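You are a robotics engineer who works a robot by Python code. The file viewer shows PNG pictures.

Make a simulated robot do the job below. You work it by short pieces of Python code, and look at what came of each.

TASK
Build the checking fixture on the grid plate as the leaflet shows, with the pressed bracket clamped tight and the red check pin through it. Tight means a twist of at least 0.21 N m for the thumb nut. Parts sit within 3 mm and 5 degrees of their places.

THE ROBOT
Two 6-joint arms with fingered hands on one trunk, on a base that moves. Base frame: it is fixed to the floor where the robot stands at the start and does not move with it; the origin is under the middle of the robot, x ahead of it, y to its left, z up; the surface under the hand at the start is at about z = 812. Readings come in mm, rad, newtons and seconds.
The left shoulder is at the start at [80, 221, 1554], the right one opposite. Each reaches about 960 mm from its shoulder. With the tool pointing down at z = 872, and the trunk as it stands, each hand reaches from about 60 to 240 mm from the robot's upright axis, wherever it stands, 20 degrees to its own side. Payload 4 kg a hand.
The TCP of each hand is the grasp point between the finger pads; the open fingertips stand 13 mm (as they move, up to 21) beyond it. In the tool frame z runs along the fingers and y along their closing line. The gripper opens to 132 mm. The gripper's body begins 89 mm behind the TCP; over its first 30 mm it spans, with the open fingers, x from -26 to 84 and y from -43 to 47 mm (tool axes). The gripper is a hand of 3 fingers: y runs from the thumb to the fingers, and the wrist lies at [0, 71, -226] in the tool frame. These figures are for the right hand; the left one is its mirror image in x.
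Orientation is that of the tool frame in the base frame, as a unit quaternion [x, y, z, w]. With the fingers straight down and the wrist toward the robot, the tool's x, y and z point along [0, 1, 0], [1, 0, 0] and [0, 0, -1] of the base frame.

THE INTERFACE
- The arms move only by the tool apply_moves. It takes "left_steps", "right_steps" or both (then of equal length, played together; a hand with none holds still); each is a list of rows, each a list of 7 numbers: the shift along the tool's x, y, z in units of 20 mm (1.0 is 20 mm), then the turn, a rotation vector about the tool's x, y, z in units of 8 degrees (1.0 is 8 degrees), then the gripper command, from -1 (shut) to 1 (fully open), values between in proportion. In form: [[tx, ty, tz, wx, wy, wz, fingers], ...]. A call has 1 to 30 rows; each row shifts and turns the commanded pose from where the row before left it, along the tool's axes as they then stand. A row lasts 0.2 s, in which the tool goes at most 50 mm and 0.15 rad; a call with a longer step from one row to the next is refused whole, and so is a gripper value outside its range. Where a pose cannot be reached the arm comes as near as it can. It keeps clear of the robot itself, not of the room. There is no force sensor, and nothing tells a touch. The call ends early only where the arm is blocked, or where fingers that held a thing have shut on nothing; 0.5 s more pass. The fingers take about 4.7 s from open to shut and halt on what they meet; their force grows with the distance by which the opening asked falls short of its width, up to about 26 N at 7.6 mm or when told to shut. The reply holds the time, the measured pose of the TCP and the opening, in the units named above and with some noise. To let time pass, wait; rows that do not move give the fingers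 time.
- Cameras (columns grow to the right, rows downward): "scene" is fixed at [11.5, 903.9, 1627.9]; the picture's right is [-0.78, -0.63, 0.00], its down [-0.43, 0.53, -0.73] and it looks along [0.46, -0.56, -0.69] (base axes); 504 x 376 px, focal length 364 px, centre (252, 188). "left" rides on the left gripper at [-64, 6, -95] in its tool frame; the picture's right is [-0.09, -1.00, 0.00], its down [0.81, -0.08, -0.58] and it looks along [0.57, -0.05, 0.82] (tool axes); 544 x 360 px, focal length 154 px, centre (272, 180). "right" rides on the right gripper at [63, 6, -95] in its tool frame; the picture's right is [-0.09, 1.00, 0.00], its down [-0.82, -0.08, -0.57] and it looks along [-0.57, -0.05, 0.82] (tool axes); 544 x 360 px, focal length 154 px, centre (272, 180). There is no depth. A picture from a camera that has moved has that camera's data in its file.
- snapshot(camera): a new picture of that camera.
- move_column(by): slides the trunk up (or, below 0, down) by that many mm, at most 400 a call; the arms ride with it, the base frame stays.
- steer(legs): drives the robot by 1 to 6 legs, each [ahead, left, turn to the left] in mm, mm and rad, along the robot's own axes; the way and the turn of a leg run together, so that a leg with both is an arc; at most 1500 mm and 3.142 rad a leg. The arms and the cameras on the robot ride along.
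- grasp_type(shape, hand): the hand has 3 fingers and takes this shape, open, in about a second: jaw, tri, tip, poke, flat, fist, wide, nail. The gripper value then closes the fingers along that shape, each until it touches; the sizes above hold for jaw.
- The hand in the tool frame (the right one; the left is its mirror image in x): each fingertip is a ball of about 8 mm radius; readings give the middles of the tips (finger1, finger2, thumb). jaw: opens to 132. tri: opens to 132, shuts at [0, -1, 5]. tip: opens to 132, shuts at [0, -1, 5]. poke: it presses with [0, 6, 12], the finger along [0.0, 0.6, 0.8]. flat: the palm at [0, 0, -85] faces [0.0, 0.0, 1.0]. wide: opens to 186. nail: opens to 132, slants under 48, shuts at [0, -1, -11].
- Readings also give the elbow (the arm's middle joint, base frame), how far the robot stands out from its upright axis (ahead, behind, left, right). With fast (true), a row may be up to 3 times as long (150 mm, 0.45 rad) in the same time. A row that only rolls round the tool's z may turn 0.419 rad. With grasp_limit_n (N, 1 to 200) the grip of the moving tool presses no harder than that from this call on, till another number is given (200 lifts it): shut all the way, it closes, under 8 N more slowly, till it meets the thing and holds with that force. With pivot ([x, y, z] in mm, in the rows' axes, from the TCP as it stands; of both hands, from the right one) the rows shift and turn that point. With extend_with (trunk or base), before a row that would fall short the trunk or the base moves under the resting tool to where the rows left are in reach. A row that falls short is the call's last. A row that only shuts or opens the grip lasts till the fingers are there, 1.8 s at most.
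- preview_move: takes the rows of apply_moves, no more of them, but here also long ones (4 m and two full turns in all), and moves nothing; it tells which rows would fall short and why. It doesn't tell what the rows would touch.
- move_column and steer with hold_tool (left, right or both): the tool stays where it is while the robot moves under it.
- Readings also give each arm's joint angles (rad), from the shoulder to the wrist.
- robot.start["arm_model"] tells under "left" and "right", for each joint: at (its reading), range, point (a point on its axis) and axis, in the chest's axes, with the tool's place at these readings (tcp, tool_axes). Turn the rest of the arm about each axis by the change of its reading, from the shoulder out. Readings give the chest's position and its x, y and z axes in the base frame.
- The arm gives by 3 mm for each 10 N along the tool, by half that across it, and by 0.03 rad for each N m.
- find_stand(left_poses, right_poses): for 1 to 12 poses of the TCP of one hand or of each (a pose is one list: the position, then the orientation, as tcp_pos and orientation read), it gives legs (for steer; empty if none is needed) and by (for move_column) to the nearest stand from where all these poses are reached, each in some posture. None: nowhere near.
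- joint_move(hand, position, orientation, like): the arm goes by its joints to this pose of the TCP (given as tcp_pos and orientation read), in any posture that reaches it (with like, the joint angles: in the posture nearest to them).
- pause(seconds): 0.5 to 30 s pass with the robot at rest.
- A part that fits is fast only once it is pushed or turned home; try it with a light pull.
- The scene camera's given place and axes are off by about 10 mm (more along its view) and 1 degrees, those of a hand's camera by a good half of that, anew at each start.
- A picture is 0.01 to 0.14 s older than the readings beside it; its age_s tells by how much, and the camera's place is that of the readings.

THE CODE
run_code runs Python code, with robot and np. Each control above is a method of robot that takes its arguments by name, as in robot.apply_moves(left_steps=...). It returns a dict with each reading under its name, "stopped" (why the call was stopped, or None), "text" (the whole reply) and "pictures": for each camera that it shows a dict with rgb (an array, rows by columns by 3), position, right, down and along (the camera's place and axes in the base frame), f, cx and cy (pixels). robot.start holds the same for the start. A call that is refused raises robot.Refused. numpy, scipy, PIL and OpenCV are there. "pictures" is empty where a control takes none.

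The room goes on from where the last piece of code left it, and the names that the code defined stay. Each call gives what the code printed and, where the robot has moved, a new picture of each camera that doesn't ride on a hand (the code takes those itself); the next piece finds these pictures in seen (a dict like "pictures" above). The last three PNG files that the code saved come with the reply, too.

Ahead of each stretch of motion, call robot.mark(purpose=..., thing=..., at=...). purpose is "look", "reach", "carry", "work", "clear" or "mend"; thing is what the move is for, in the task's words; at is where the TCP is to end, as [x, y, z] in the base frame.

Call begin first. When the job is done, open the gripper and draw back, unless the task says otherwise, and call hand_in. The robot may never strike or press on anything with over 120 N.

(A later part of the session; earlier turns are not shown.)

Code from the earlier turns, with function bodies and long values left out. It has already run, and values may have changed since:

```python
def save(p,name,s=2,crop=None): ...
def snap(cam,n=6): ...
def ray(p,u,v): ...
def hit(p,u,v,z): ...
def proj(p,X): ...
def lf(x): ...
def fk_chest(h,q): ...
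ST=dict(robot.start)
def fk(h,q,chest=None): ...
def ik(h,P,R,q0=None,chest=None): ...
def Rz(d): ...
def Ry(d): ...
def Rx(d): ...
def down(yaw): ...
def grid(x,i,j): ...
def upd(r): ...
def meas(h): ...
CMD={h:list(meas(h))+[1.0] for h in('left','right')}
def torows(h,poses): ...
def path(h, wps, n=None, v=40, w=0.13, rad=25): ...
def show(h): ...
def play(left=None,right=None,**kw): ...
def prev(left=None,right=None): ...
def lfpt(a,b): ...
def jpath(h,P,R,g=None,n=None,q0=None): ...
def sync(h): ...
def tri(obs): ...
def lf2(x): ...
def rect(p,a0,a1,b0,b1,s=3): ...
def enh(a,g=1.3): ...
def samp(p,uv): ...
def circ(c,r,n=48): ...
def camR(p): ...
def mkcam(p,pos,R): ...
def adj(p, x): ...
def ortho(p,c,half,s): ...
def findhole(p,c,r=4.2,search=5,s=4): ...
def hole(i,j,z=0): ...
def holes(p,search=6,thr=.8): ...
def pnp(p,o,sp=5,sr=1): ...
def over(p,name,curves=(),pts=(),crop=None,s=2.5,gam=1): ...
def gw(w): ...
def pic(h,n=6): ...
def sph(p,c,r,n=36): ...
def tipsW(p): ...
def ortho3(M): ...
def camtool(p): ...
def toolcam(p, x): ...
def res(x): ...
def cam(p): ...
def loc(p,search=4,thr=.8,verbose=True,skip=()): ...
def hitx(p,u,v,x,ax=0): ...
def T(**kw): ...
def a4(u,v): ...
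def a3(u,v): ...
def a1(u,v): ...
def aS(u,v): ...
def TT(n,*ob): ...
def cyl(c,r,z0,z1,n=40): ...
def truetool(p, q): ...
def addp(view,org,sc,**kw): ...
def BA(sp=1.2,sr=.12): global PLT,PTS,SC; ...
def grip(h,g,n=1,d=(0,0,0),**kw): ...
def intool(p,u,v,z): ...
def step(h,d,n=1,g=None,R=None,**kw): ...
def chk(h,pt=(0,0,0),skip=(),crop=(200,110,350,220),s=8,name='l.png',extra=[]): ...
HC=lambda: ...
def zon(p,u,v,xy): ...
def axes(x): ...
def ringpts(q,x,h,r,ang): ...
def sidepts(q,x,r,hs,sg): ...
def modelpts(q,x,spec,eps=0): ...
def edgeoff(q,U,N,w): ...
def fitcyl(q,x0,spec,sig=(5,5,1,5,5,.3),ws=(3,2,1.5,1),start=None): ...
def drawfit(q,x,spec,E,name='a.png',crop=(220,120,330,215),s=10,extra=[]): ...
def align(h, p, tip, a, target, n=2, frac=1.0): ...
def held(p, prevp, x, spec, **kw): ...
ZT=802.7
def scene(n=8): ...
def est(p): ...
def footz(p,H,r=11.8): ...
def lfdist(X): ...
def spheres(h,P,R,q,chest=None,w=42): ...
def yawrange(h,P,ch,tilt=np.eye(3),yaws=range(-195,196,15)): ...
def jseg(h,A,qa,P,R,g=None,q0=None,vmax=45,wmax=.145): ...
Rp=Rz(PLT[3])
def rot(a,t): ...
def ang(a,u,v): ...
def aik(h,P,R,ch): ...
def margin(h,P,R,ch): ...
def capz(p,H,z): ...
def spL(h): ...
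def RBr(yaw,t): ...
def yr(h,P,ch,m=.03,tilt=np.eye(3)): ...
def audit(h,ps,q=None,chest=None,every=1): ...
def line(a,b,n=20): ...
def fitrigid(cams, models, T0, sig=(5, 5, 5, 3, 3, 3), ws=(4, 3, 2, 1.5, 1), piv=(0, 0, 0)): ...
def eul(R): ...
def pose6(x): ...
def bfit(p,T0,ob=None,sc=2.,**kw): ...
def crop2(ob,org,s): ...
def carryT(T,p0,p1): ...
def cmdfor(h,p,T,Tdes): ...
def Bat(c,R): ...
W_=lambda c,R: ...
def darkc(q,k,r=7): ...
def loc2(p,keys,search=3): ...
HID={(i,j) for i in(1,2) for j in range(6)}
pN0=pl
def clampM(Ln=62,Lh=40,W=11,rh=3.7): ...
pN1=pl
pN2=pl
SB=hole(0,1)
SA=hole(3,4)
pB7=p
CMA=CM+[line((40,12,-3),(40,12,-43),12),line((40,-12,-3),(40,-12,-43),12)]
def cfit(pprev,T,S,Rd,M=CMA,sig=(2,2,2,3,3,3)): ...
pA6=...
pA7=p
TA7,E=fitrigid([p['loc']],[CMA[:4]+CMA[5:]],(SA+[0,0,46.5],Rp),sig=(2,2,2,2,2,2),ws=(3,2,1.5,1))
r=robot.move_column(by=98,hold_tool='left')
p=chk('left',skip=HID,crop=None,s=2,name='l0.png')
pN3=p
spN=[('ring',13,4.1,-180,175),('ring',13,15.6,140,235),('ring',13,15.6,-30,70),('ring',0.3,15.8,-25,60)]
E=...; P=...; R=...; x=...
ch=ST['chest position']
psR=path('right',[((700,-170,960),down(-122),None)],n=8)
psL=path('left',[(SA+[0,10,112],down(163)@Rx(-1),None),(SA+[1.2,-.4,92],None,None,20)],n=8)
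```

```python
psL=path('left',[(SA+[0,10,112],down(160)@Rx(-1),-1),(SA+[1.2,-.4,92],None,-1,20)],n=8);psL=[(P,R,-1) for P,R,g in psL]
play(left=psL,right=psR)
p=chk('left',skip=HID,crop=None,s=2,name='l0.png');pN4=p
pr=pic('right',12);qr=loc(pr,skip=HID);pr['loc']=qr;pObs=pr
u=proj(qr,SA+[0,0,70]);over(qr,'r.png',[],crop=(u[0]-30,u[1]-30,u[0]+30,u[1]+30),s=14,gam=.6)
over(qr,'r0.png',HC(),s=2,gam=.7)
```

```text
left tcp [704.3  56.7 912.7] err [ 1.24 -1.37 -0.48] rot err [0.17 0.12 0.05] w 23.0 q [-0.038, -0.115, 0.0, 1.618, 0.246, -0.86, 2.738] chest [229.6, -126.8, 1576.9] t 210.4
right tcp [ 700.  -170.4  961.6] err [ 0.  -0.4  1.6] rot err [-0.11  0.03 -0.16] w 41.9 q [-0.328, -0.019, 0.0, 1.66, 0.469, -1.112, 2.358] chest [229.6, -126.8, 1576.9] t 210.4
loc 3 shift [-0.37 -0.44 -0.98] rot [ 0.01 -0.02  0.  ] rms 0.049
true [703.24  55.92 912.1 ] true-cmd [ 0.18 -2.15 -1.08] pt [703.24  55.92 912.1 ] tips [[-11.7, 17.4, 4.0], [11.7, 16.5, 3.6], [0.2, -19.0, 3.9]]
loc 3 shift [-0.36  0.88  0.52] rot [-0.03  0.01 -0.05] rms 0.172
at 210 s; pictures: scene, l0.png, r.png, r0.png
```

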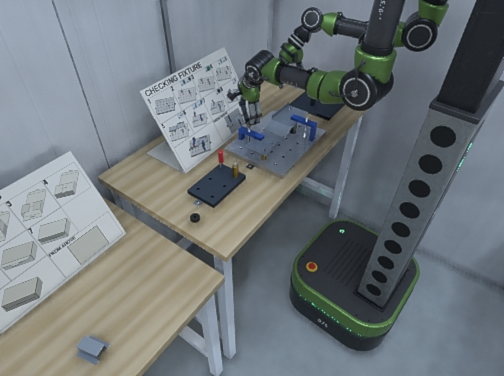

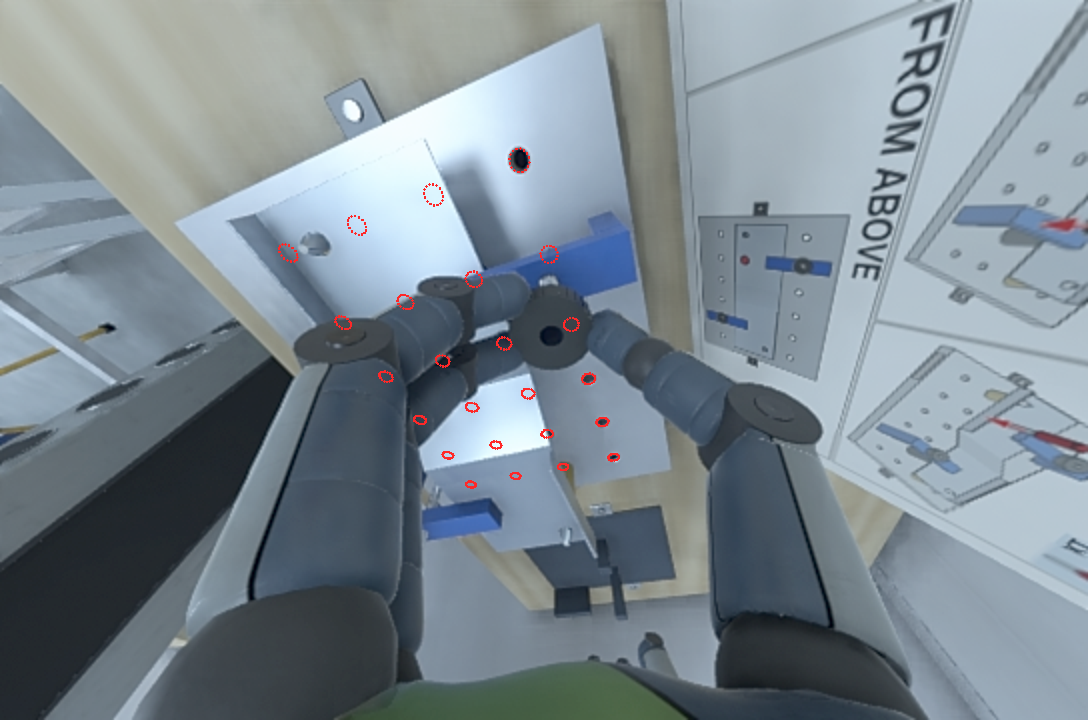

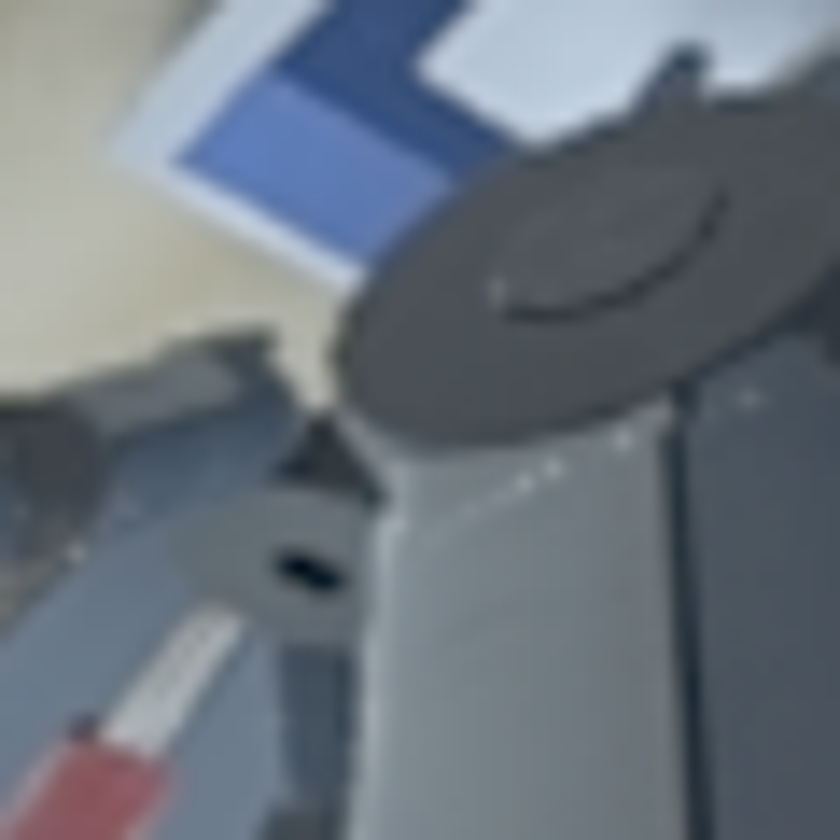

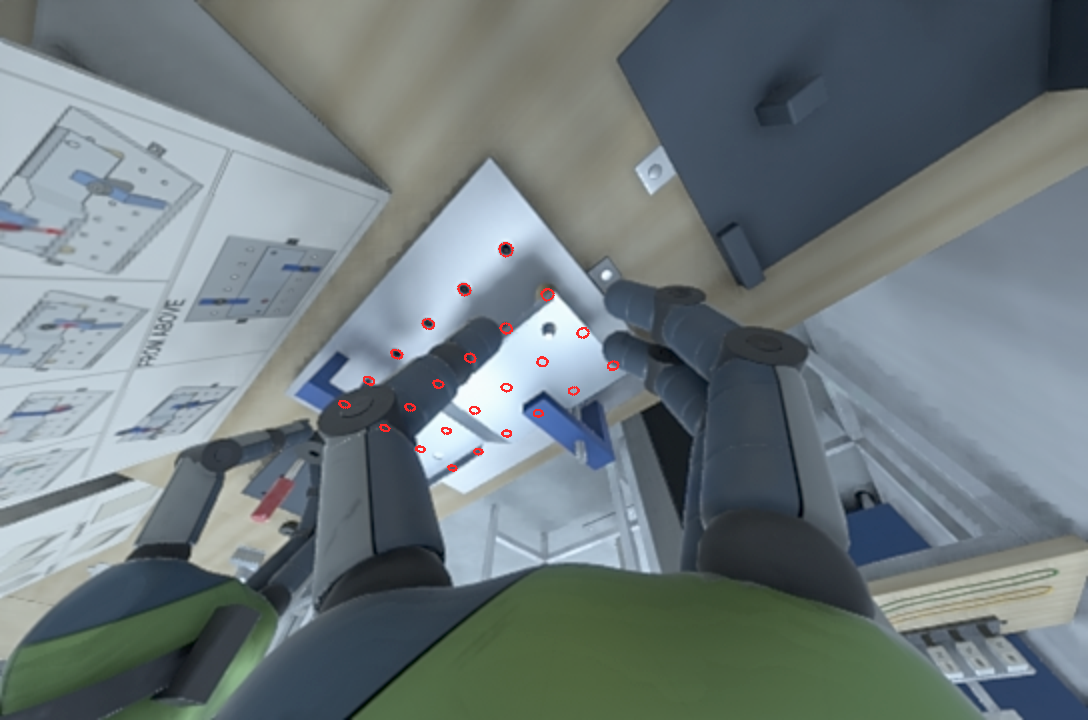

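```python
def spNf(H,r=15.,rh=4.1): return [('ring',H,rh,-180,175),('ring',H,r,140,235),('ring',H,r,-30,70),('ring',0.,r,-25,60)]
for H in (11,12,13):
    sp=[('ring',H,4.1,-180,175),('ring',H,15,-70,70),('ring',H,15,100,260),('ring',0,15,-70,70)]
    for pp in (pN0,pN1):
        x,E=fitcyl(pp['loc'],np.r_[783.7,400.5,ZT,0,0],sp,sig=(5,5,5,5,5,.01),ws=(2,1.5,1));print(H,'table',x)
    for pp in (pN2,pN3,pN4):
        P,R=pp['true'];b=P+R@[0.3,1.,H-.5];x,E=fitcyl(pp['loc'],np.r_[b,0,0],spNf(H),sig=(3,3,3,5,5,.01),ws=(2,1.5,1));b,a_=axes(x);print(H,'held',R.T@(b-P),R.T@a_,x[3:5])
drawfit(pN4['loc'],x,spNf(H),E,name='l.png',crop=(235,125,315,195),s=12)
```

```text
11 table [784.18 401.72 810.22  -2.85  13.12   0.  ]
11 table [783.38 401.6  806.58  -0.87  -0.6   -0.  ]
11 held [-0.22  1.39  9.22] [-0.01  0.04 -1.  ] [-1.12  0.37]
11 held [-0.51  0.99  8.7 ] [-0.    0.02 -1.  ] [-1.26  0.9 ]
11 held [-0.35  0.91  8.84] [-0.01  0.02 -1.  ] [0.04 0.61]
12 table [784.22 401.48 809.22  -2.82  13.14   0.  ]
12 table [783.38 400.85 804.69  -0.45   0.39  -0.  ]
12 held [ 0.59  1.17 11.2 ] [-0.02  0.05 -1.  ] [-1.67  1.4 ]
12 held [ 0.39  0.75 10.74] [-0.03  0.03 -1.  ] [-1.29  2.41]
12 held [ 0.44  0.68 10.82] [-0.03  0.03 -1.  ] [-0.25  1.59]
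13 table [784.25 401.18 808.08  -2.88  13.     0.  ]
13 table [783.49 400.16 802.93  -0.74   1.37  -0.  ]
13 held [ 1.32  1.03 12.99] [-0.04  0.05 -1.  ] [-1.6   2.47]
13 held [ 1.21  0.5  12.59] [-0.05  0.04 -1.  ] [-1.29  3.88]
13 held [ 1.15  0.51 12.6 ] [-0.04  0.04 -1.  ] [-0.13  2.6 ]
at 210 s; pictures: l.png
```

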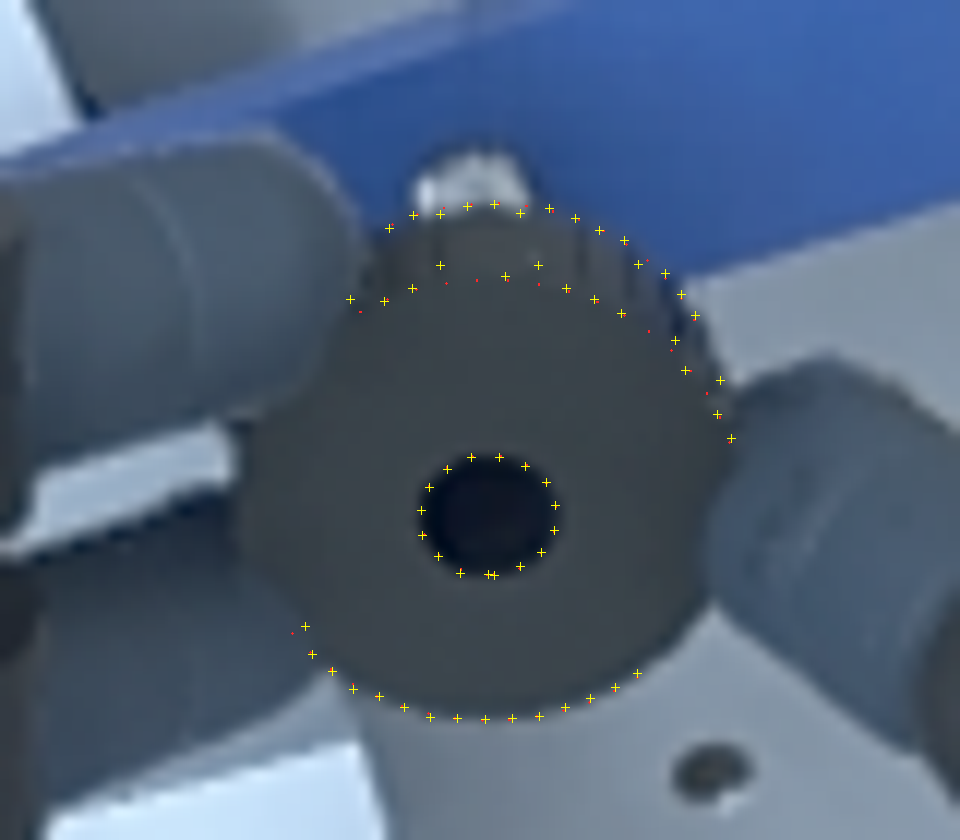

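```python
for z in (62,64,66): print(z,hit(pA7['loc'],200+464/6,60+548/6,SA[2]+z)-SA,hit(pA6['loc'],200+473/6,80+612/6,SA[2]+z)-SA,hit(pB7['loc'],200+452/6,40+680/6,SB[2]+z+25)-SB)
spN=spNf(12)
nb=np.array([.3,.8,11.]);na=np.array([-.015,.028,-1.]);na/=np.linalg.norm(na)
def nutW(p): P,R=p['true'];return P+R@nb,R@na
b,a_=nutW(pN4);print(b-SA,a_)
align('left',pN4,b,a_,SA+[0,0,68],n=2)
p=chk('left',skip=HID,crop=(200,60,350,240),s=5,name='l0.png');pN5=p;b,a_=nutW(p);print(b-SA,a_)
```

```text
62 [-1.64 -0.44 62.  ] [-2.86 -0.58 62.  ] [-1.04  0.03 87.  ]
64 [-0.72 -0.29 64.  ] [-1.42 -0.41 64.  ] [-0.11  0.06 89.  ]
66 [ 0.2  -0.14 66.  ] [ 0.02 -0.23 66.  ] [ 0.83  0.09 91.  ]
[ 0.33 -2.47 79.94] [-0.    0.02  1.  ]
left tcp [703.5  59.2 901. ] err [ 0.73 -1.17 -0.23] rot err [0.32 0.06 0.2 ] w 23.3 q [-0.04, -0.11, 0.0, 1.581, 0.234, -0.833, 2.731] chest [229.4, -127.3, 1576.9] t 212.0
loc 4 shift [-0.72 -1.63 -0.36] rot [-0.04 -0.02  0.02] rms 0.058
true [701.83  59.24 901.03] true-cmd [-0.94 -1.13 -0.2 ] pt [701.83  59.24 901.03] tips [[-11.7, 17.4, 4.0], [11.7, 16.5, 3.6], [0.2, -19.0, 3.9]]
[-1.12  1.05 68.88] [ 0. -0.  1.]
at 212 s; pictures: scene, l0.png
```

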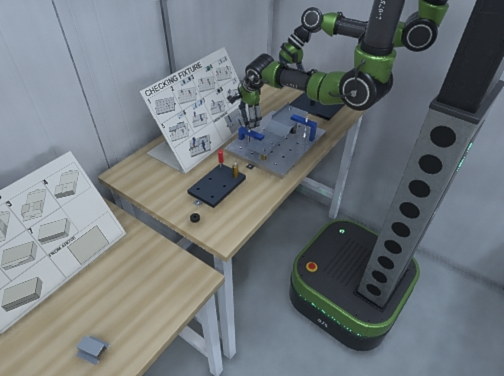

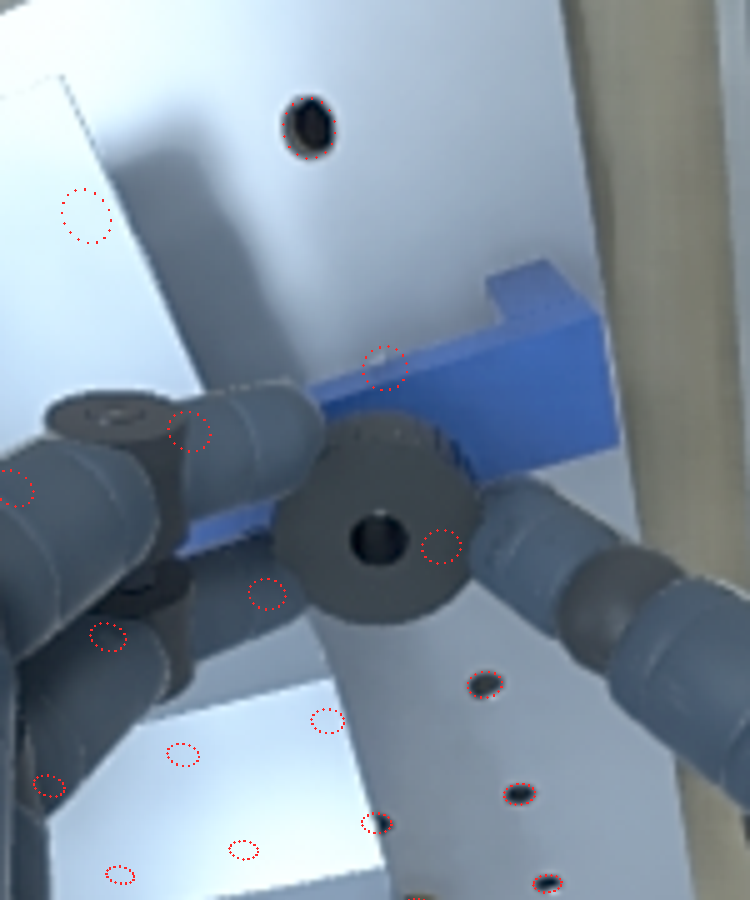

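```python
def nfit(p,S,start=None,tilt=2,draw=True):
    b,a_=nutW(p) if start is None else (start,np.array([0,0,1.]))
    x,E=fitcyl(p['loc'],np.r_[b,np.degrees(a_[:2]/a_[2])],spN,sig=(3,3,3,tilt,tilt,.01),ws=(2,1.5,1));b2,a2=axes(x);P,R=p['true']
    print('nut by hand',nutW(p)[0]-S,'fit',b2-S,x[3:5],'in tool',R.T@(b2-P))
    if draw: over(p['loc'],'l.png',[],crop=(225,115,325,205),s=10,gam=.55)
    return b2
step('left',[.9,-.9,-2],1)
p=chk('left',skip=HID,name=None);b=nutW(p)[0];print(b-SA)
d=np.r_[(SA-b)[:2]*.7,0]
P,R,g=CMD['left'];play(left=[(P+d+[0,0,-1.5],R,g),(P+d+[0,0,-3.5],R,g),(P+d+[0,0,-5.5],R,g)])
p=chk('left',skip=HID,name=None);pN6=p;nfit(p,SA)
```

```text
left tcp [703.8  59.  900.5] err [ 0.13 -0.47  1.27] rot err [0.41 0.12 0.11] w 23.4 q [-0.042, -0.108, 0.0, 1.576, 0.23, -0.831, 2.735] chest [227.8, -127.1, 1576.9] t 212.6
loc 4 shift [-0.73 -1.66 -0.42] rot [-0.02 -0.01  0.01] rms 0.055
true [702.01  59.06 900.48] true-cmd [-1.67 -0.41  1.25] pt [702.01  59.06 900.48] tips [[-11.7, 17.4, 4.0], [11.7, 16.5, 3.6], [0.2, -19.0, 3.9]]
[-0.95  0.89 68.33]
left tcp [704.9  58.3 892.6] err [ 0.57 -0.55 -1.13] rot err [0.28 0.31 0.04] w 23.4 q [-0.044, -0.101, 0.0, 1.548, 0.234, -0.812, 2.73] chest [228.0, -127.0, 1578.0] t 213.7
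loc 4 shift [-1.67 -0.93  0.02] rot [-0.03 -0.   -0.03] rms 0.09
true [702.76  58.17 892.53] true-cmd [-1.58 -0.68 -1.2 ] pt [702.76  58.17 892.53] tips [[-11.7, 17.4, 4.0], [11.7, 16.5, 3.6], [0.2, -19.3, 3.8]]
nut by hand [-0.21 -0.02 60.38] fit [-0.06  0.44 61.68] [1.28 0.28] in tool [-0.2   0.86  9.71]
at 214 s; pictures: scene, l.png
```

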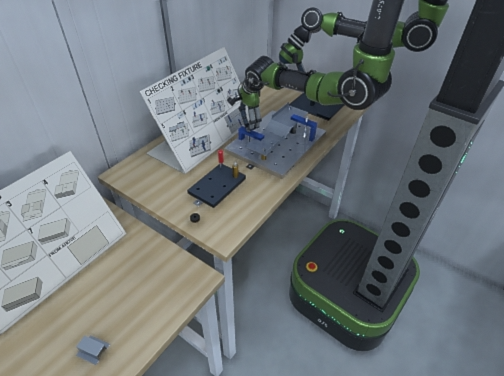

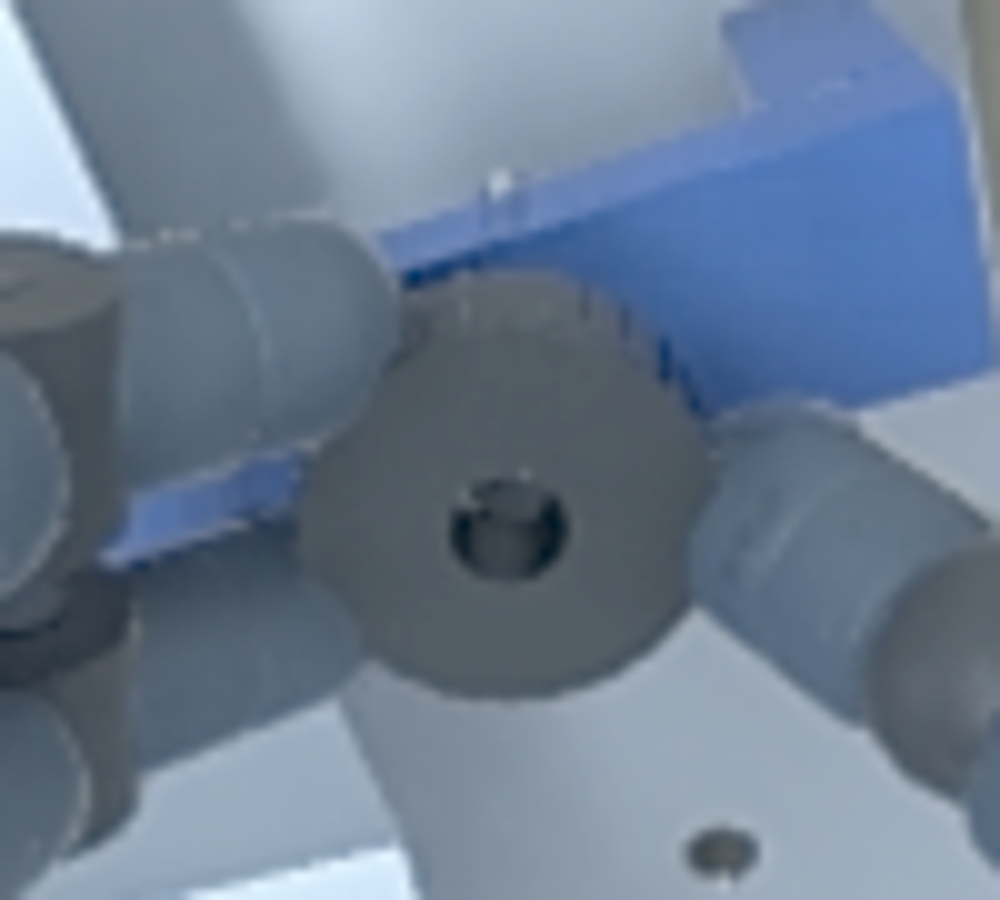

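```python
P,R,g=CMD['left'];play(left=[(P+[0,0,-2],R,g),(P+[0,0,-4],R,g)])
p=chk('left',skip=HID,name=None);pN7=p;nfit(p,SA)
```

```text
left tcp [703.8  56.8 888.9] err [-0.53 -2.05 -0.83] rot err [0.25 0.15 0.04] w 23.4 q [-0.045, -0.098, 0.0, 1.532, 0.236, -0.799, 2.73] chest [227.9, -126.8, 1578.1] t 214.5
loc 4 shift [-0.01 -0.02 -1.06] rot [ 0.04  0.03 -0.07] rms 0.078
true [703.23  57.53 889.31] true-cmd [-1.1  -1.32 -0.42] pt [703.23  57.53 889.31] tips [[-11.7, 17.4, 4.0], [11.7, 16.5, 3.6], [0.2, -19.3, 3.8]]
nut by hand [ 0.26 -0.63 57.16] fit [ 0.03  0.21 59.08] [ 3.69 -0.16] in tool [-0.45  1.36  9.11]
at 215 s; pictures: scene, l.png
```

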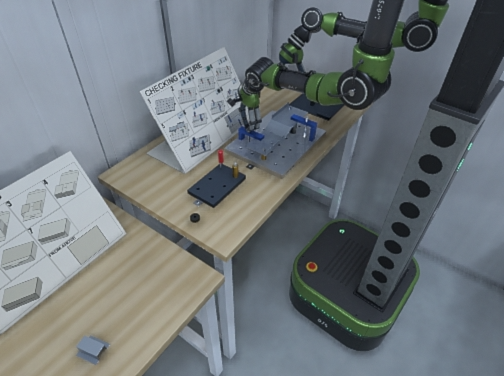

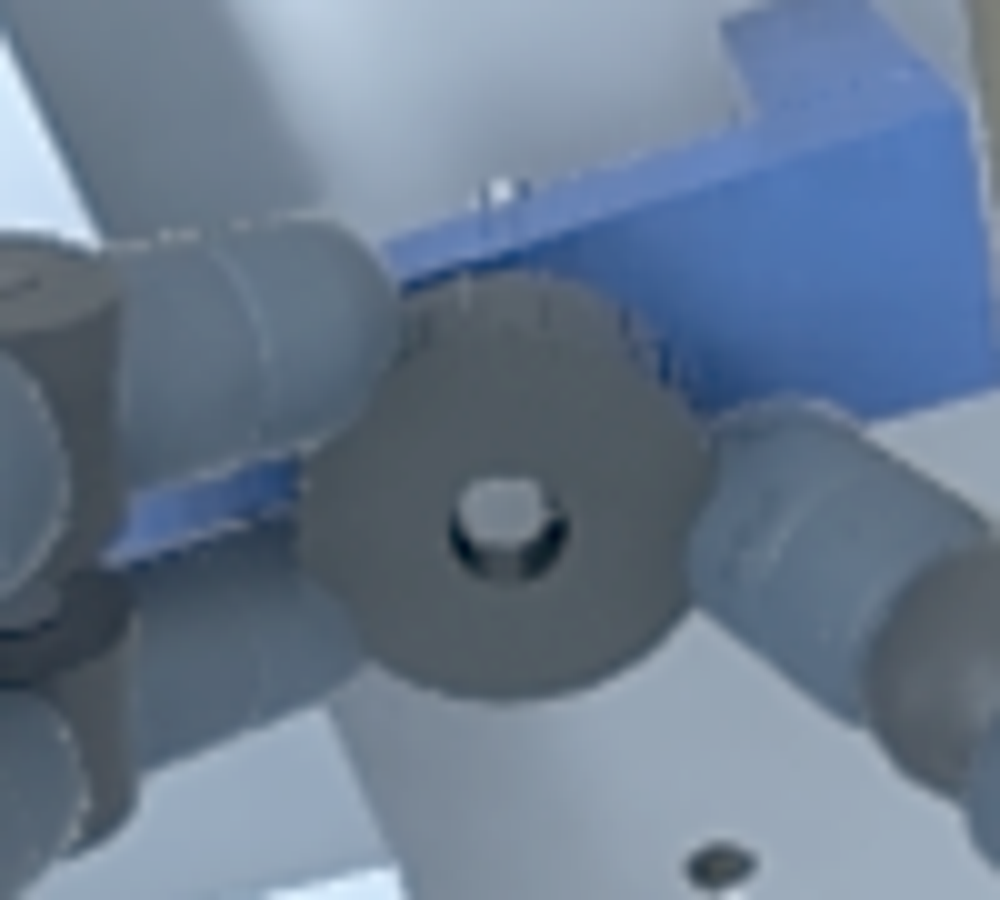

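```python
P,R,g=CMD['left'];play(left=[(P+[-.1,.3,-2.5],R,g),(P+[-.2,.5,-5],R,g)])
p=chk('left',skip=HID,name=None);pN8=p;nfit(p,SA)
```

```text
left tcp [703.8  57.6 887.3] err [-0.33 -1.75  2.57] rot err [ 0.41  0.12 -0.05] w 23.4 q [-0.044, -0.096, 0.0, 1.524, 0.239, -0.791, 2.723] chest [226.1, -128.9, 1577.6] t 215.2
loc 4 shift [-1.48 -0.15 -0.21] rot [ 0.01 -0.04  0.02] rms 0.063
true [702.81  57.59 887.07] true-cmd [-1.32 -1.76  2.34] pt [702.81  57.59 887.07] tips [[-11.7, 17.4, 4.0], [11.7, 16.5, 3.6], [0.2, -18.7, 2.5]]
nut by hand [-0.12 -0.61 54.92] fit [-0.29 -0.37 56.98] [2.08 0.46] in tool [0.09 1.09 8.96]
at 215 s; pictures: scene, l.png
```

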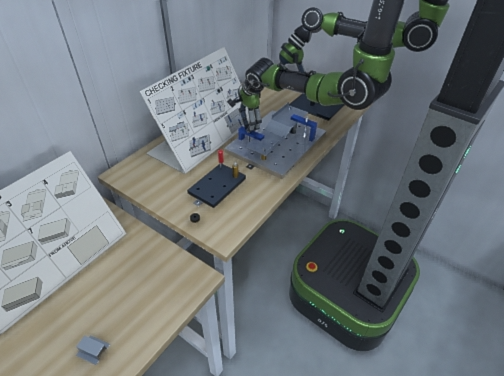

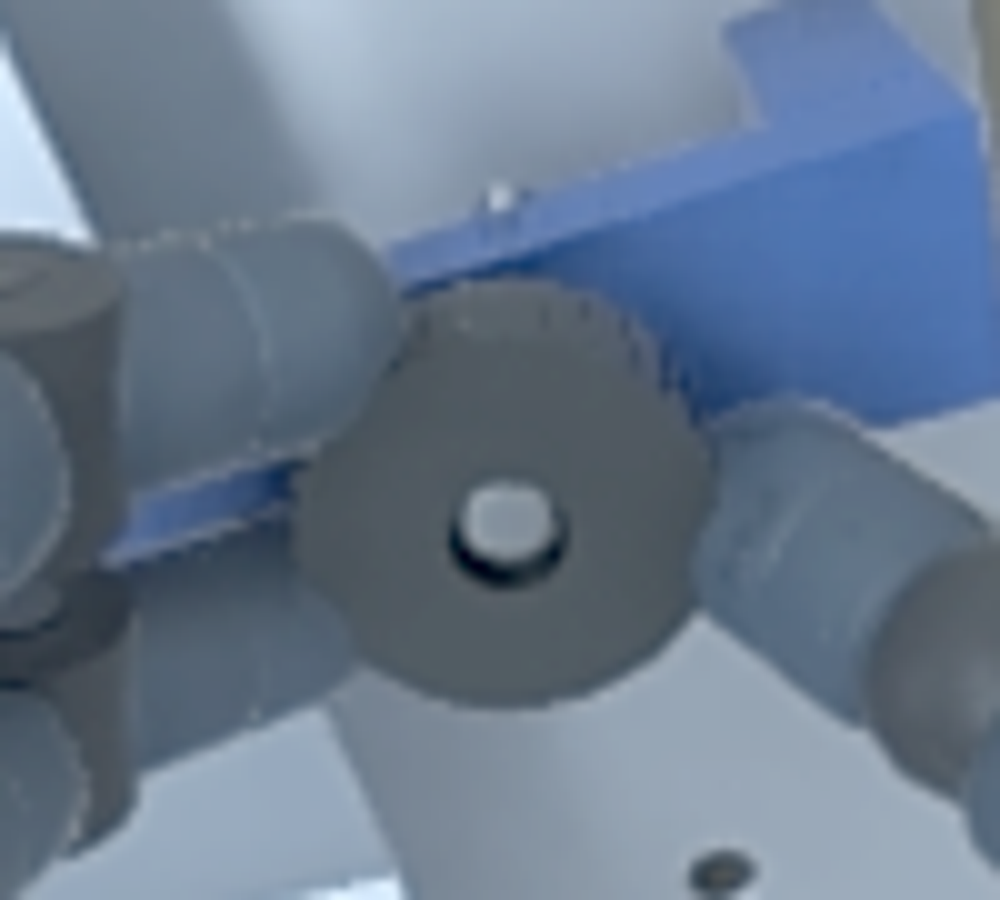

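```python
def arc(h,c,deg,n,dz=0,g=None,A=None):
    P,R,g0=CMD[h] if A is None else A;c=np.array(c,float);out=[]
    for k in range(1,n+1):
        M=Rz(deg*k/n);out.append((c+M@(P-c)+[0,0,dz*k/n],M@R,g0 if g is None else g))
    return out
P,R,g=CMD['left'];c=P+R@nb
ps=arc('left',c,-128,16,dz=.5);audit('left',ps,every=3);prev(left=ps)
robot.mark(purpose='work',thing='thumb nut',at=[float(v) for v in SA+[0,0,60]])
play(left=ps)
p=chk('left',skip=HID,crop=None,s=2,name='l0.png');pN9=p;nfit(p,SA)
```

```text
0 [704.  59. 885.] tilt 1 [-0.   -0.08  1.49  0.39 -0.84  2.48] e 0.0 leaf 75 zmin 870 ymin 10
3 [704.  59. 885.] tilt 1 [ 0.06 -0.03  1.45  0.61 -1.07  1.97] e 0.0 leaf 90 zmin 870 ymin 0
6 [703.  59. 885.] tilt 1 [ 0.09  0.03  1.37  0.68 -1.33  1.59] e 0.0 leaf 81 zmin 871 ymin -10
9 [703.  58. 885.] tilt 1 [ 0.09  0.11  1.28  0.65 -1.58  1.25] e 0.0 leaf 82 zmin 871 ymin -10
12 [703.  59. 885.] tilt 1 [ 0.06  0.18  1.19  0.54 -1.78  0.92] e 0.0 leaf 84 zmin 871 ymin -1
15 [702.  59. 885.] tilt 1 [ 0.02  0.24  1.11  0.36 -1.92  0.57] e 0.0 leaf 78 zmin 871 ymin -18
every row is in reach
left fingertips at the last pose, as now bent (base frame): [[723.0, 57.0, 880.0], [710.0, 77.0, 880.0], [686.0, 48.0, 880.0]]
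left tcp [703.1  57.5 887.3] err [ 0.88 -1.37  2.07] rot err [ 0.39  0.05 -0.05] w 23.7 q [0.007, 0.225, 0.0, 1.143, 0.363, -1.932, 0.583] chest [228.3, -129.6, 1577.6] t 218.8
loc 2 shift [-1.18  0.26 -0.44] rot [-0.02  0.01  0.  ] rms 0.031
true [701.25  58.72 886.69] true-cmd [-0.97 -0.15  1.46] pt [701.25  58.72 886.69] tips [[-11.7, 17.4, 4.0], [11.7, 16.4, 4.0], [0.4, -20.1, 2.8]]
nut by hand [ 0.21  1.02 54.53] fit [-0.45  1.02 55.56] [ 0.35 -1.31] in tool [0.64 0.27 9.96]
at 219 s; pictures: scene, l0.png, l.png
```

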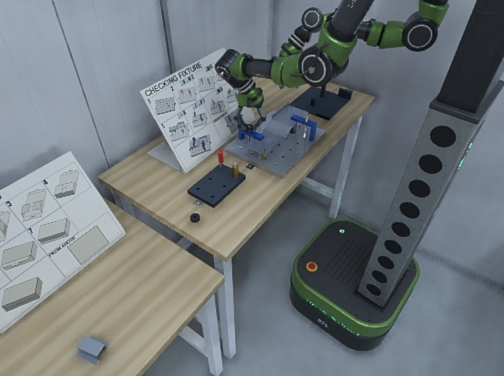

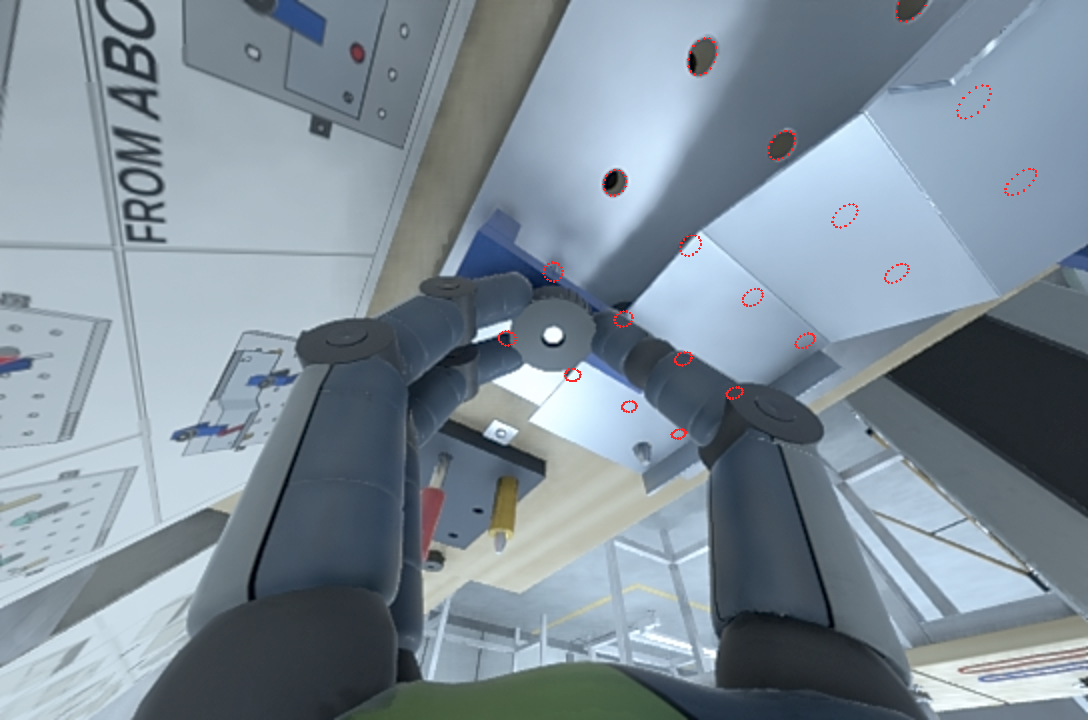

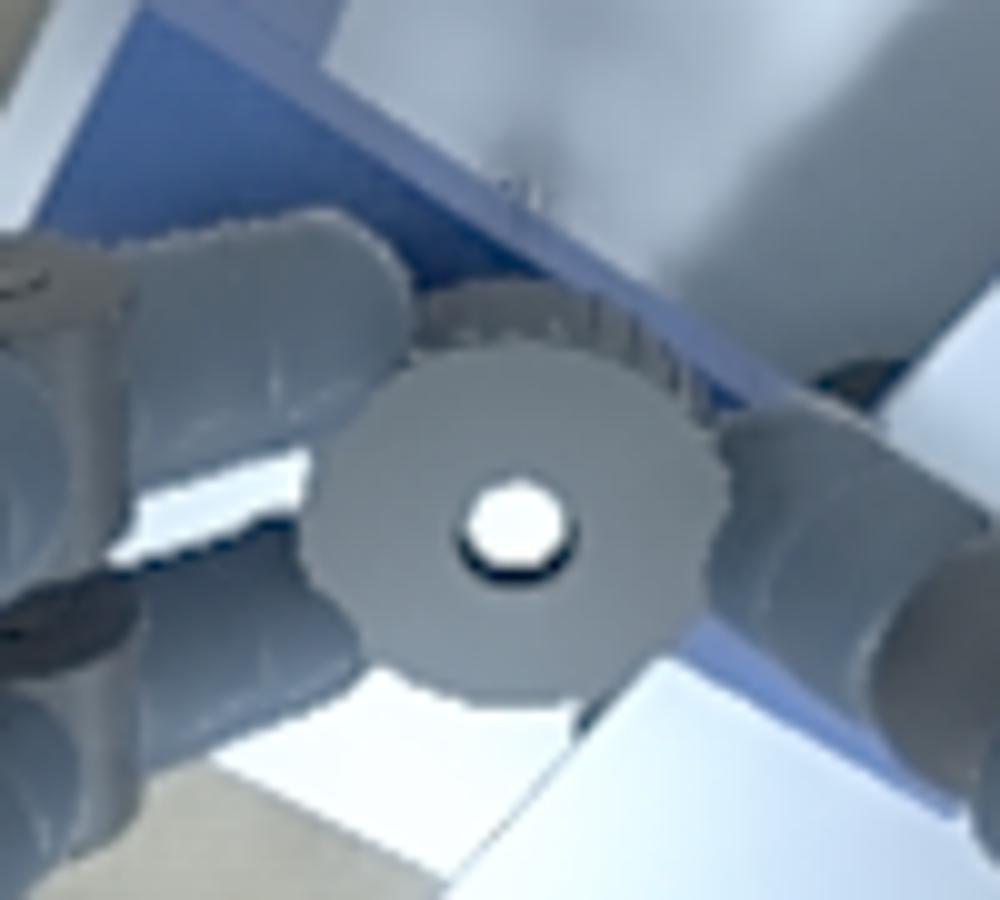

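```python
EASE=np.cumsum([.085,.125,.145,.145,.145,.145,.125,.085])
def npose(S,yaw,z,off):
    R=down(yaw);return np.r_[S[:2],S[2]+z]-R@[0,.9,0]-off(yaw),R
def back(h,S,y0,y1,z,off,gopen=gw(34)):
    # open at y1, swing back to y0 and end at height z
    P,R,_=CMD[h];out=[(P,R,gopen)];z0=P[2]-S[2]+off(y1)[2]
    for f in EASE: out.append((*npose(S,y1+(y0-y1)*f,z0+(z-z0)*min(1,2*f),off),gopen))
    return out
def turn(S,y0,y1,z,dz,off):
    out=[(*npose(S,y0,z,off),-1)]
    for f in EASE: out.append((*npose(S,y0+(y1-y0)*f,z-dz*min(1,.3+f),off),-1))
    return out
def cycle(h,S,y0,y1,z,dz,off):
    ps=back(h,S,y0,y1,z,off)+turn(S,y0,y1,z,dz,off);return ps
offA=lambda y:np.array([np.interp(y,[32,160],[-.6,-1.5]),np.interp(y,[32,160],[.3,-.7]),0])
def studoff(p,S,top,name=None):
    # nut height from its own top face, with its axis held on the stud
    q=p['loc'];b=nutW(p)[0];x,E=fitcyl(q,np.r_[S[:2],b[2],0,0],spNf(12)[1:],sig=(.4,.4,20,.3,.3,.01),ws=(3,2,1.5,1));print('nut base',x[:3]-S);return x[2]-S[2]
for pp in (pN8,pN9): studoff(pp,SA,66)
P,R,g=CMD['left']
ps=back('left',SA,162,32,66.8,offA)
ps.insert(1,(*npose(SA,36,66,offA),gw(34)))
t0=ST['time'];play(left=ps)
p=chk('left',skip=HID,name=None);pN10=p;studoff(p,SA,66);nfit(p,SA)
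```

```text
nut base [-0.11  0.09 57.43]
nut base [-0.11  0.2  56.73]
left tcp [704.3  56.9 886.8] err [ 0.08 -1.99 -1.18] rot err [ 0.41  0.02 -0.14] w 35.0 q [-0.04, -0.112, 0.0, 1.534, 0.243, -0.759, 2.749] chest [229.7, -127.7, 1577.9] t 221.9
loc 3 shift [-1.3  -0.54 -0.53] rot [ 0.   -0.03  0.01] rms 0.05
true [702.92  56.89 886.47] true-cmd [-1.3  -2.01 -1.5 ] pt [702.92  56.89 886.47] tips [[-11.7, 25.2, 4.8], [11.6, 25.1, 4.8], [0.4, -25.8, 4.3]]
nut base [-0.06 -0.02 56.82]
nut by hand [ 0.19 -1.55 54.3 ] fit [-0.34 -0.8  55.88] [3.23 0.77] in tool [-0.25  1.55  9.42]
at 222 s; pictures: scene, l.png
```

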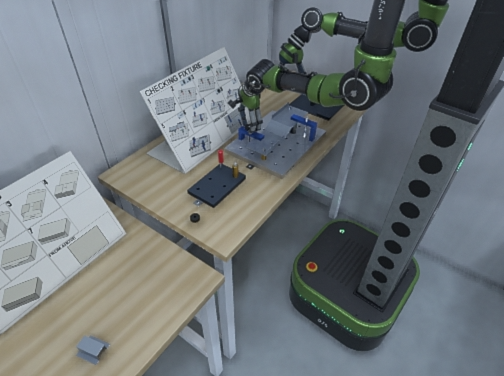

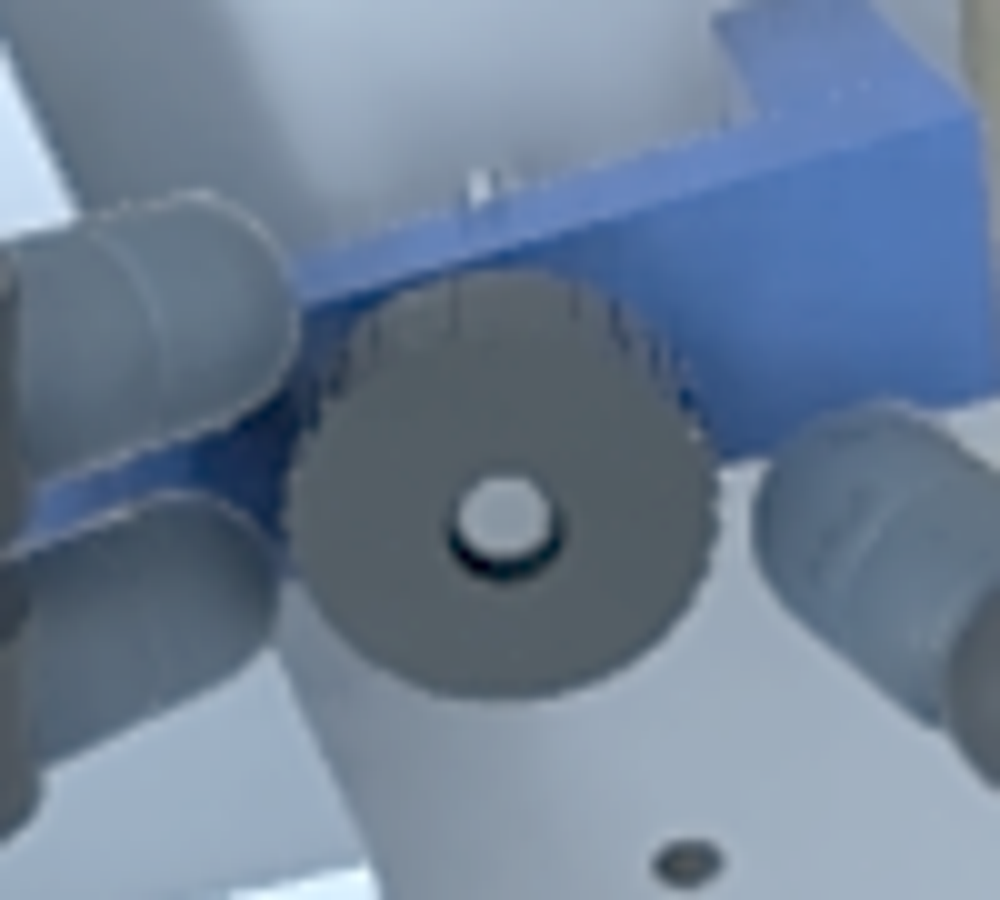

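```python
offA=lambda y:np.array([np.interp(y,[32,160],[-.6,-1.4]),np.interp(y,[32,160],[.3,-1.2]),-.5])
def strokes(h,S,y0,y1,zs,dz,off,first_open=True):
    for k,z in enumerate(zs):
        if CMD[h][2]>-.9:
            P,R,g=CMD[h];ps=turn(S,y0,y1,z,dz,off);ps[0]=(P,R,-1)
        else: ps=cycle(h,S,y0,y1,z,dz,off)
        r=robot.apply_moves(**{h+'_steps':torows(h,ps)});upd(r);CMD[h]=list(ps[-1])
        pm,Rm=meas(h);print(k,'err',(pm-CMD[h][0]).round(1),'yaw err',round(eul(Rm@CMD[h][1].T)[2],2),'w',ST[h+'_width'],ST[h+'_fingertips'],'t',ST['time'])
        if r['stopped']: print('STOPPED',r['stopped'],r['text']);break
        if not 20<ST[h+'_width']<27: break
strokes('left',SA,162,32,[67.5,67.5,67],1.5,offA)
p=chk('left',skip=HID,name=None);pN11=p;studoff(p,SA,66);nfit(p,SA)
```

```text
0 err [-0.7 -1.9 -1.4] yaw err -0.15 w 23.5 [[-11.9, 18.7, 6.4], [12.3, 18.1, 4.5], [0.7, -18.8, 3.6]] t 225.1
1 err [-1.2 -2.1 -1.3] yaw err -0.05 w 22.7 [[-12.2, 16.9, 5.0], [12.3, 18.1, 4.5], [0.7, -18.8, 3.6]] t 231.0
2 err [ 0.9 -1.7 -1.4] yaw err -0.51 w 24.7 [[-12.3, 15.3, 3.7], [11.9, 18.8, 4.1], [0.3, -18.6, 2.5]] t 237.2
loc 2 shift [-0.85  1.09 -0.68] rot [-0.02 -0.01  0.  ] rms 0.017
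true [700.96  57.02 885.5 ] true-cmd [-0.74 -0.68 -1.67] pt [700.96  57.02 885.5 ] tips [[-12.3, 15.3, 3.7], [11.9, 18.8, 4.1], [0.3, -18.6, 2.5]]
nut base [-0.27  0.13 55.12]
nut by hand [-0.4  -0.78 53.32] fit [-0.8   0.55 54.39] [ 0.92 -0.76] in tool [1.65 1.15 9.93]
at 237 s; pictures: scene, l.png
```

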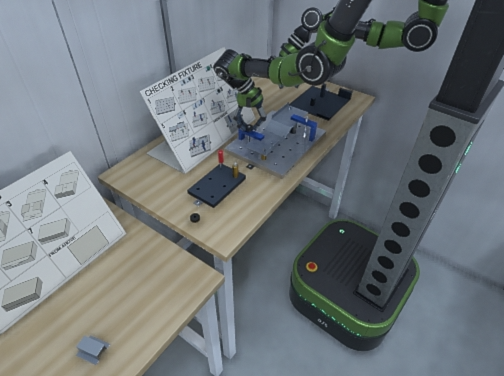

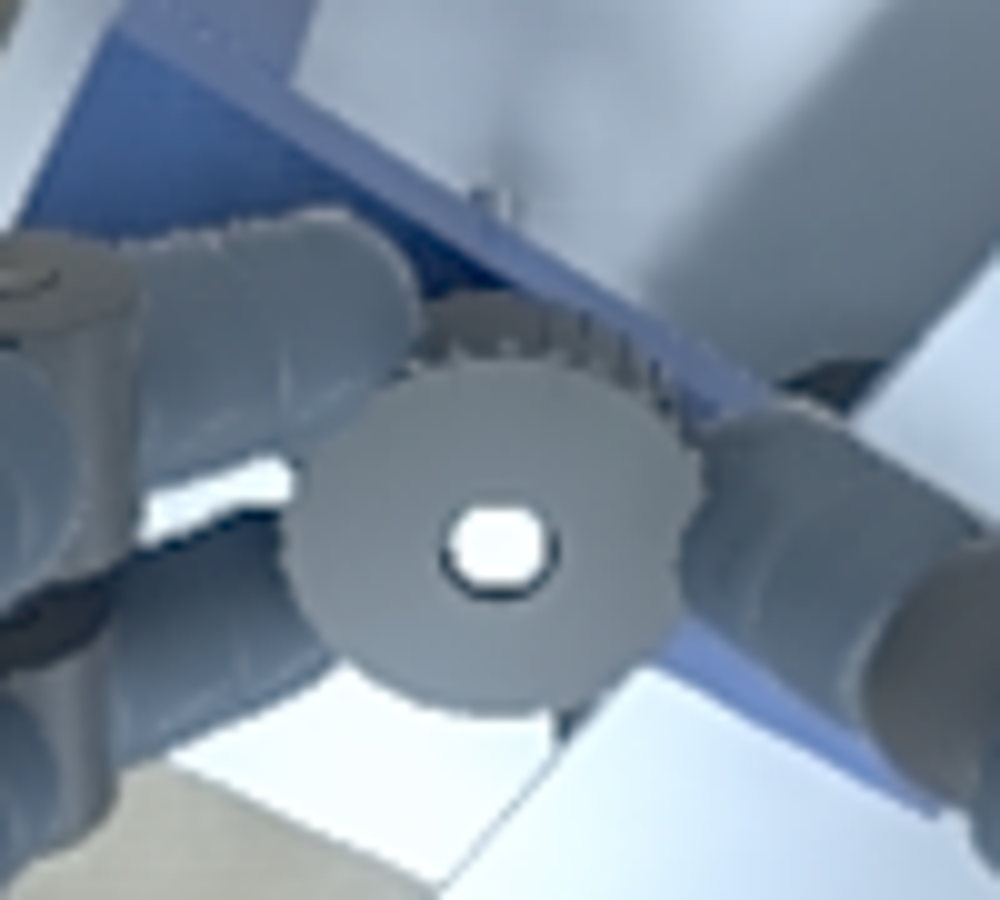

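```python
offA=lambda y:np.array([np.interp(y,[32,160],[-.4,-1.4]),np.interp(y,[32,160],[-1.,-1.4]),-1.])
E7=np.cumsum([.11,.15,.16,.16,.16,.15,.11]);E6=np.cumsum([.16,.172,.172,.172,.172,.152])
def cyc(A,S,y0,y1,z,dz,off,gopen=gw(34)):
    P,R,_=A;out=[(P,R,gopen)];z0=P[2]-S[2]+off(y1)[2]
    for f in E6: out.append((*npose(S,y1+(y0-y1)*f,z0+(z-z0)*min(1,2*f),off),gopen))
    out.append((*npose(S,y0,z,off),-1))
    for f in E7: out.append((*npose(S,y0+(y1-y0)*f,z-dz*min(1,.3+f),off),-1))
    return out
def strokes(h,S,y0,y1,zs,dz,off):
    for k in range(0,len(zs),2):
        ps=[];A=CMD[h]
        for z in zs[k:k+2]: ps+=cyc(A,S,y0,y1,z,dz,off);A=ps[-1]
        r=robot.apply_moves(**{h+'_steps':torows(h,ps)});upd(r);CMD[h]=list(ps[-1])
        pm,Rm=meas(h);print(k,'err',(pm-CMD[h][0]).round(1),'yaw err',round(eul(Rm@CMD[h][1].T)[2],2),'w',ST[h+'_width'],ST[h+'_fingertips'],'t',ST['time'])
        if r['stopped']: print('STOPPED',r['stopped'],r['text']);return None
        p=pic(h);q=loc(p,skip=HID,verbose=False);p['loc']=q;p['true']=truetool(p,q);print('   true-cmd',p['true'][0]-CMD[h][0],'tcp z',round(p['true'][0][2]-S[2],1),end=' ');zb=studoff(p,S,0)
        if not 20<ST[h+'_width']<27 or abs(zb+12.3-z+.5)>2.5: print('halt');break
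    return p
p=strokes('left',SA,164,31,[55.1+12.3-.52*k for k in range(10)],1.2,offA)
pN12=p;nfit(p,SA)
```

```text
0 err [ 0.8 -2.9 -2.4] yaw err -0.18 w 23.4 [[-11.6, 16.8, 4.1], [12.1, 17.6, 4.9], [-0.6, -18.7, 3.0]] t 247.2
   true-cmd [-1.04 -0.73 -2.07] tcp z 64.6 nut base [-0.13  0.05 54.01]
2 err [-0.5 -2.3 -1.7] yaw err -0.18 w 22.7 [[-11.7, 16.4, 4.8], [12.0, 17.3, 4.6], [-0.6, -18.7, 3.0]] t 257.2
   true-cmd [-1.25 -0.47 -2.14] tcp z 63.5 nut base [-0.11  0.17 52.9 ]
4 err [-1.5 -1.6 -2.8] yaw err -0.08 w 22.3 [[-12.0, 18.1, 5.1], [12.3, 17.1, 5.4], [-0.1, -18.3, 3.6]] t 267.8
   true-cmd [-1.98 -0.35 -2.55] tcp z 62.0 nut base [-0.1   0.1  52.42]
6 err [-6.3  4.6 -2.7] yaw err 0.59 w 21.0 [[-12.3, 21.9, 5.3], [12.1, 5.1, 1.5], [0.7, -16.6, 2.3]] t 278.1
no holes
   true-cmd [-6.01  3.94 -1.46] tcp z 62.1 nut base [ 0.32 -1.56 52.1 ]
8 err [ -0.4 -15.9  -0.2] yaw err 0.59 w 6.7 [[-12.0, 3.3, -1.1], [11.1, -9.0, -6.1], [-0.6, -7.9, 2.2]] t 290.3
   true-cmd [ -3.24 -13.69  -0.38] tcp z 62.1 nut base [ 0.03  0.03 47.29]
halt
nut by hand [ -3.04 -12.51  51.14] fit [ -2.69 -15.6   53.52] [-5.99 10.52] in tool [-2.53 -0.51  8.63]
at 290 s; pictures: scene, l.png
```

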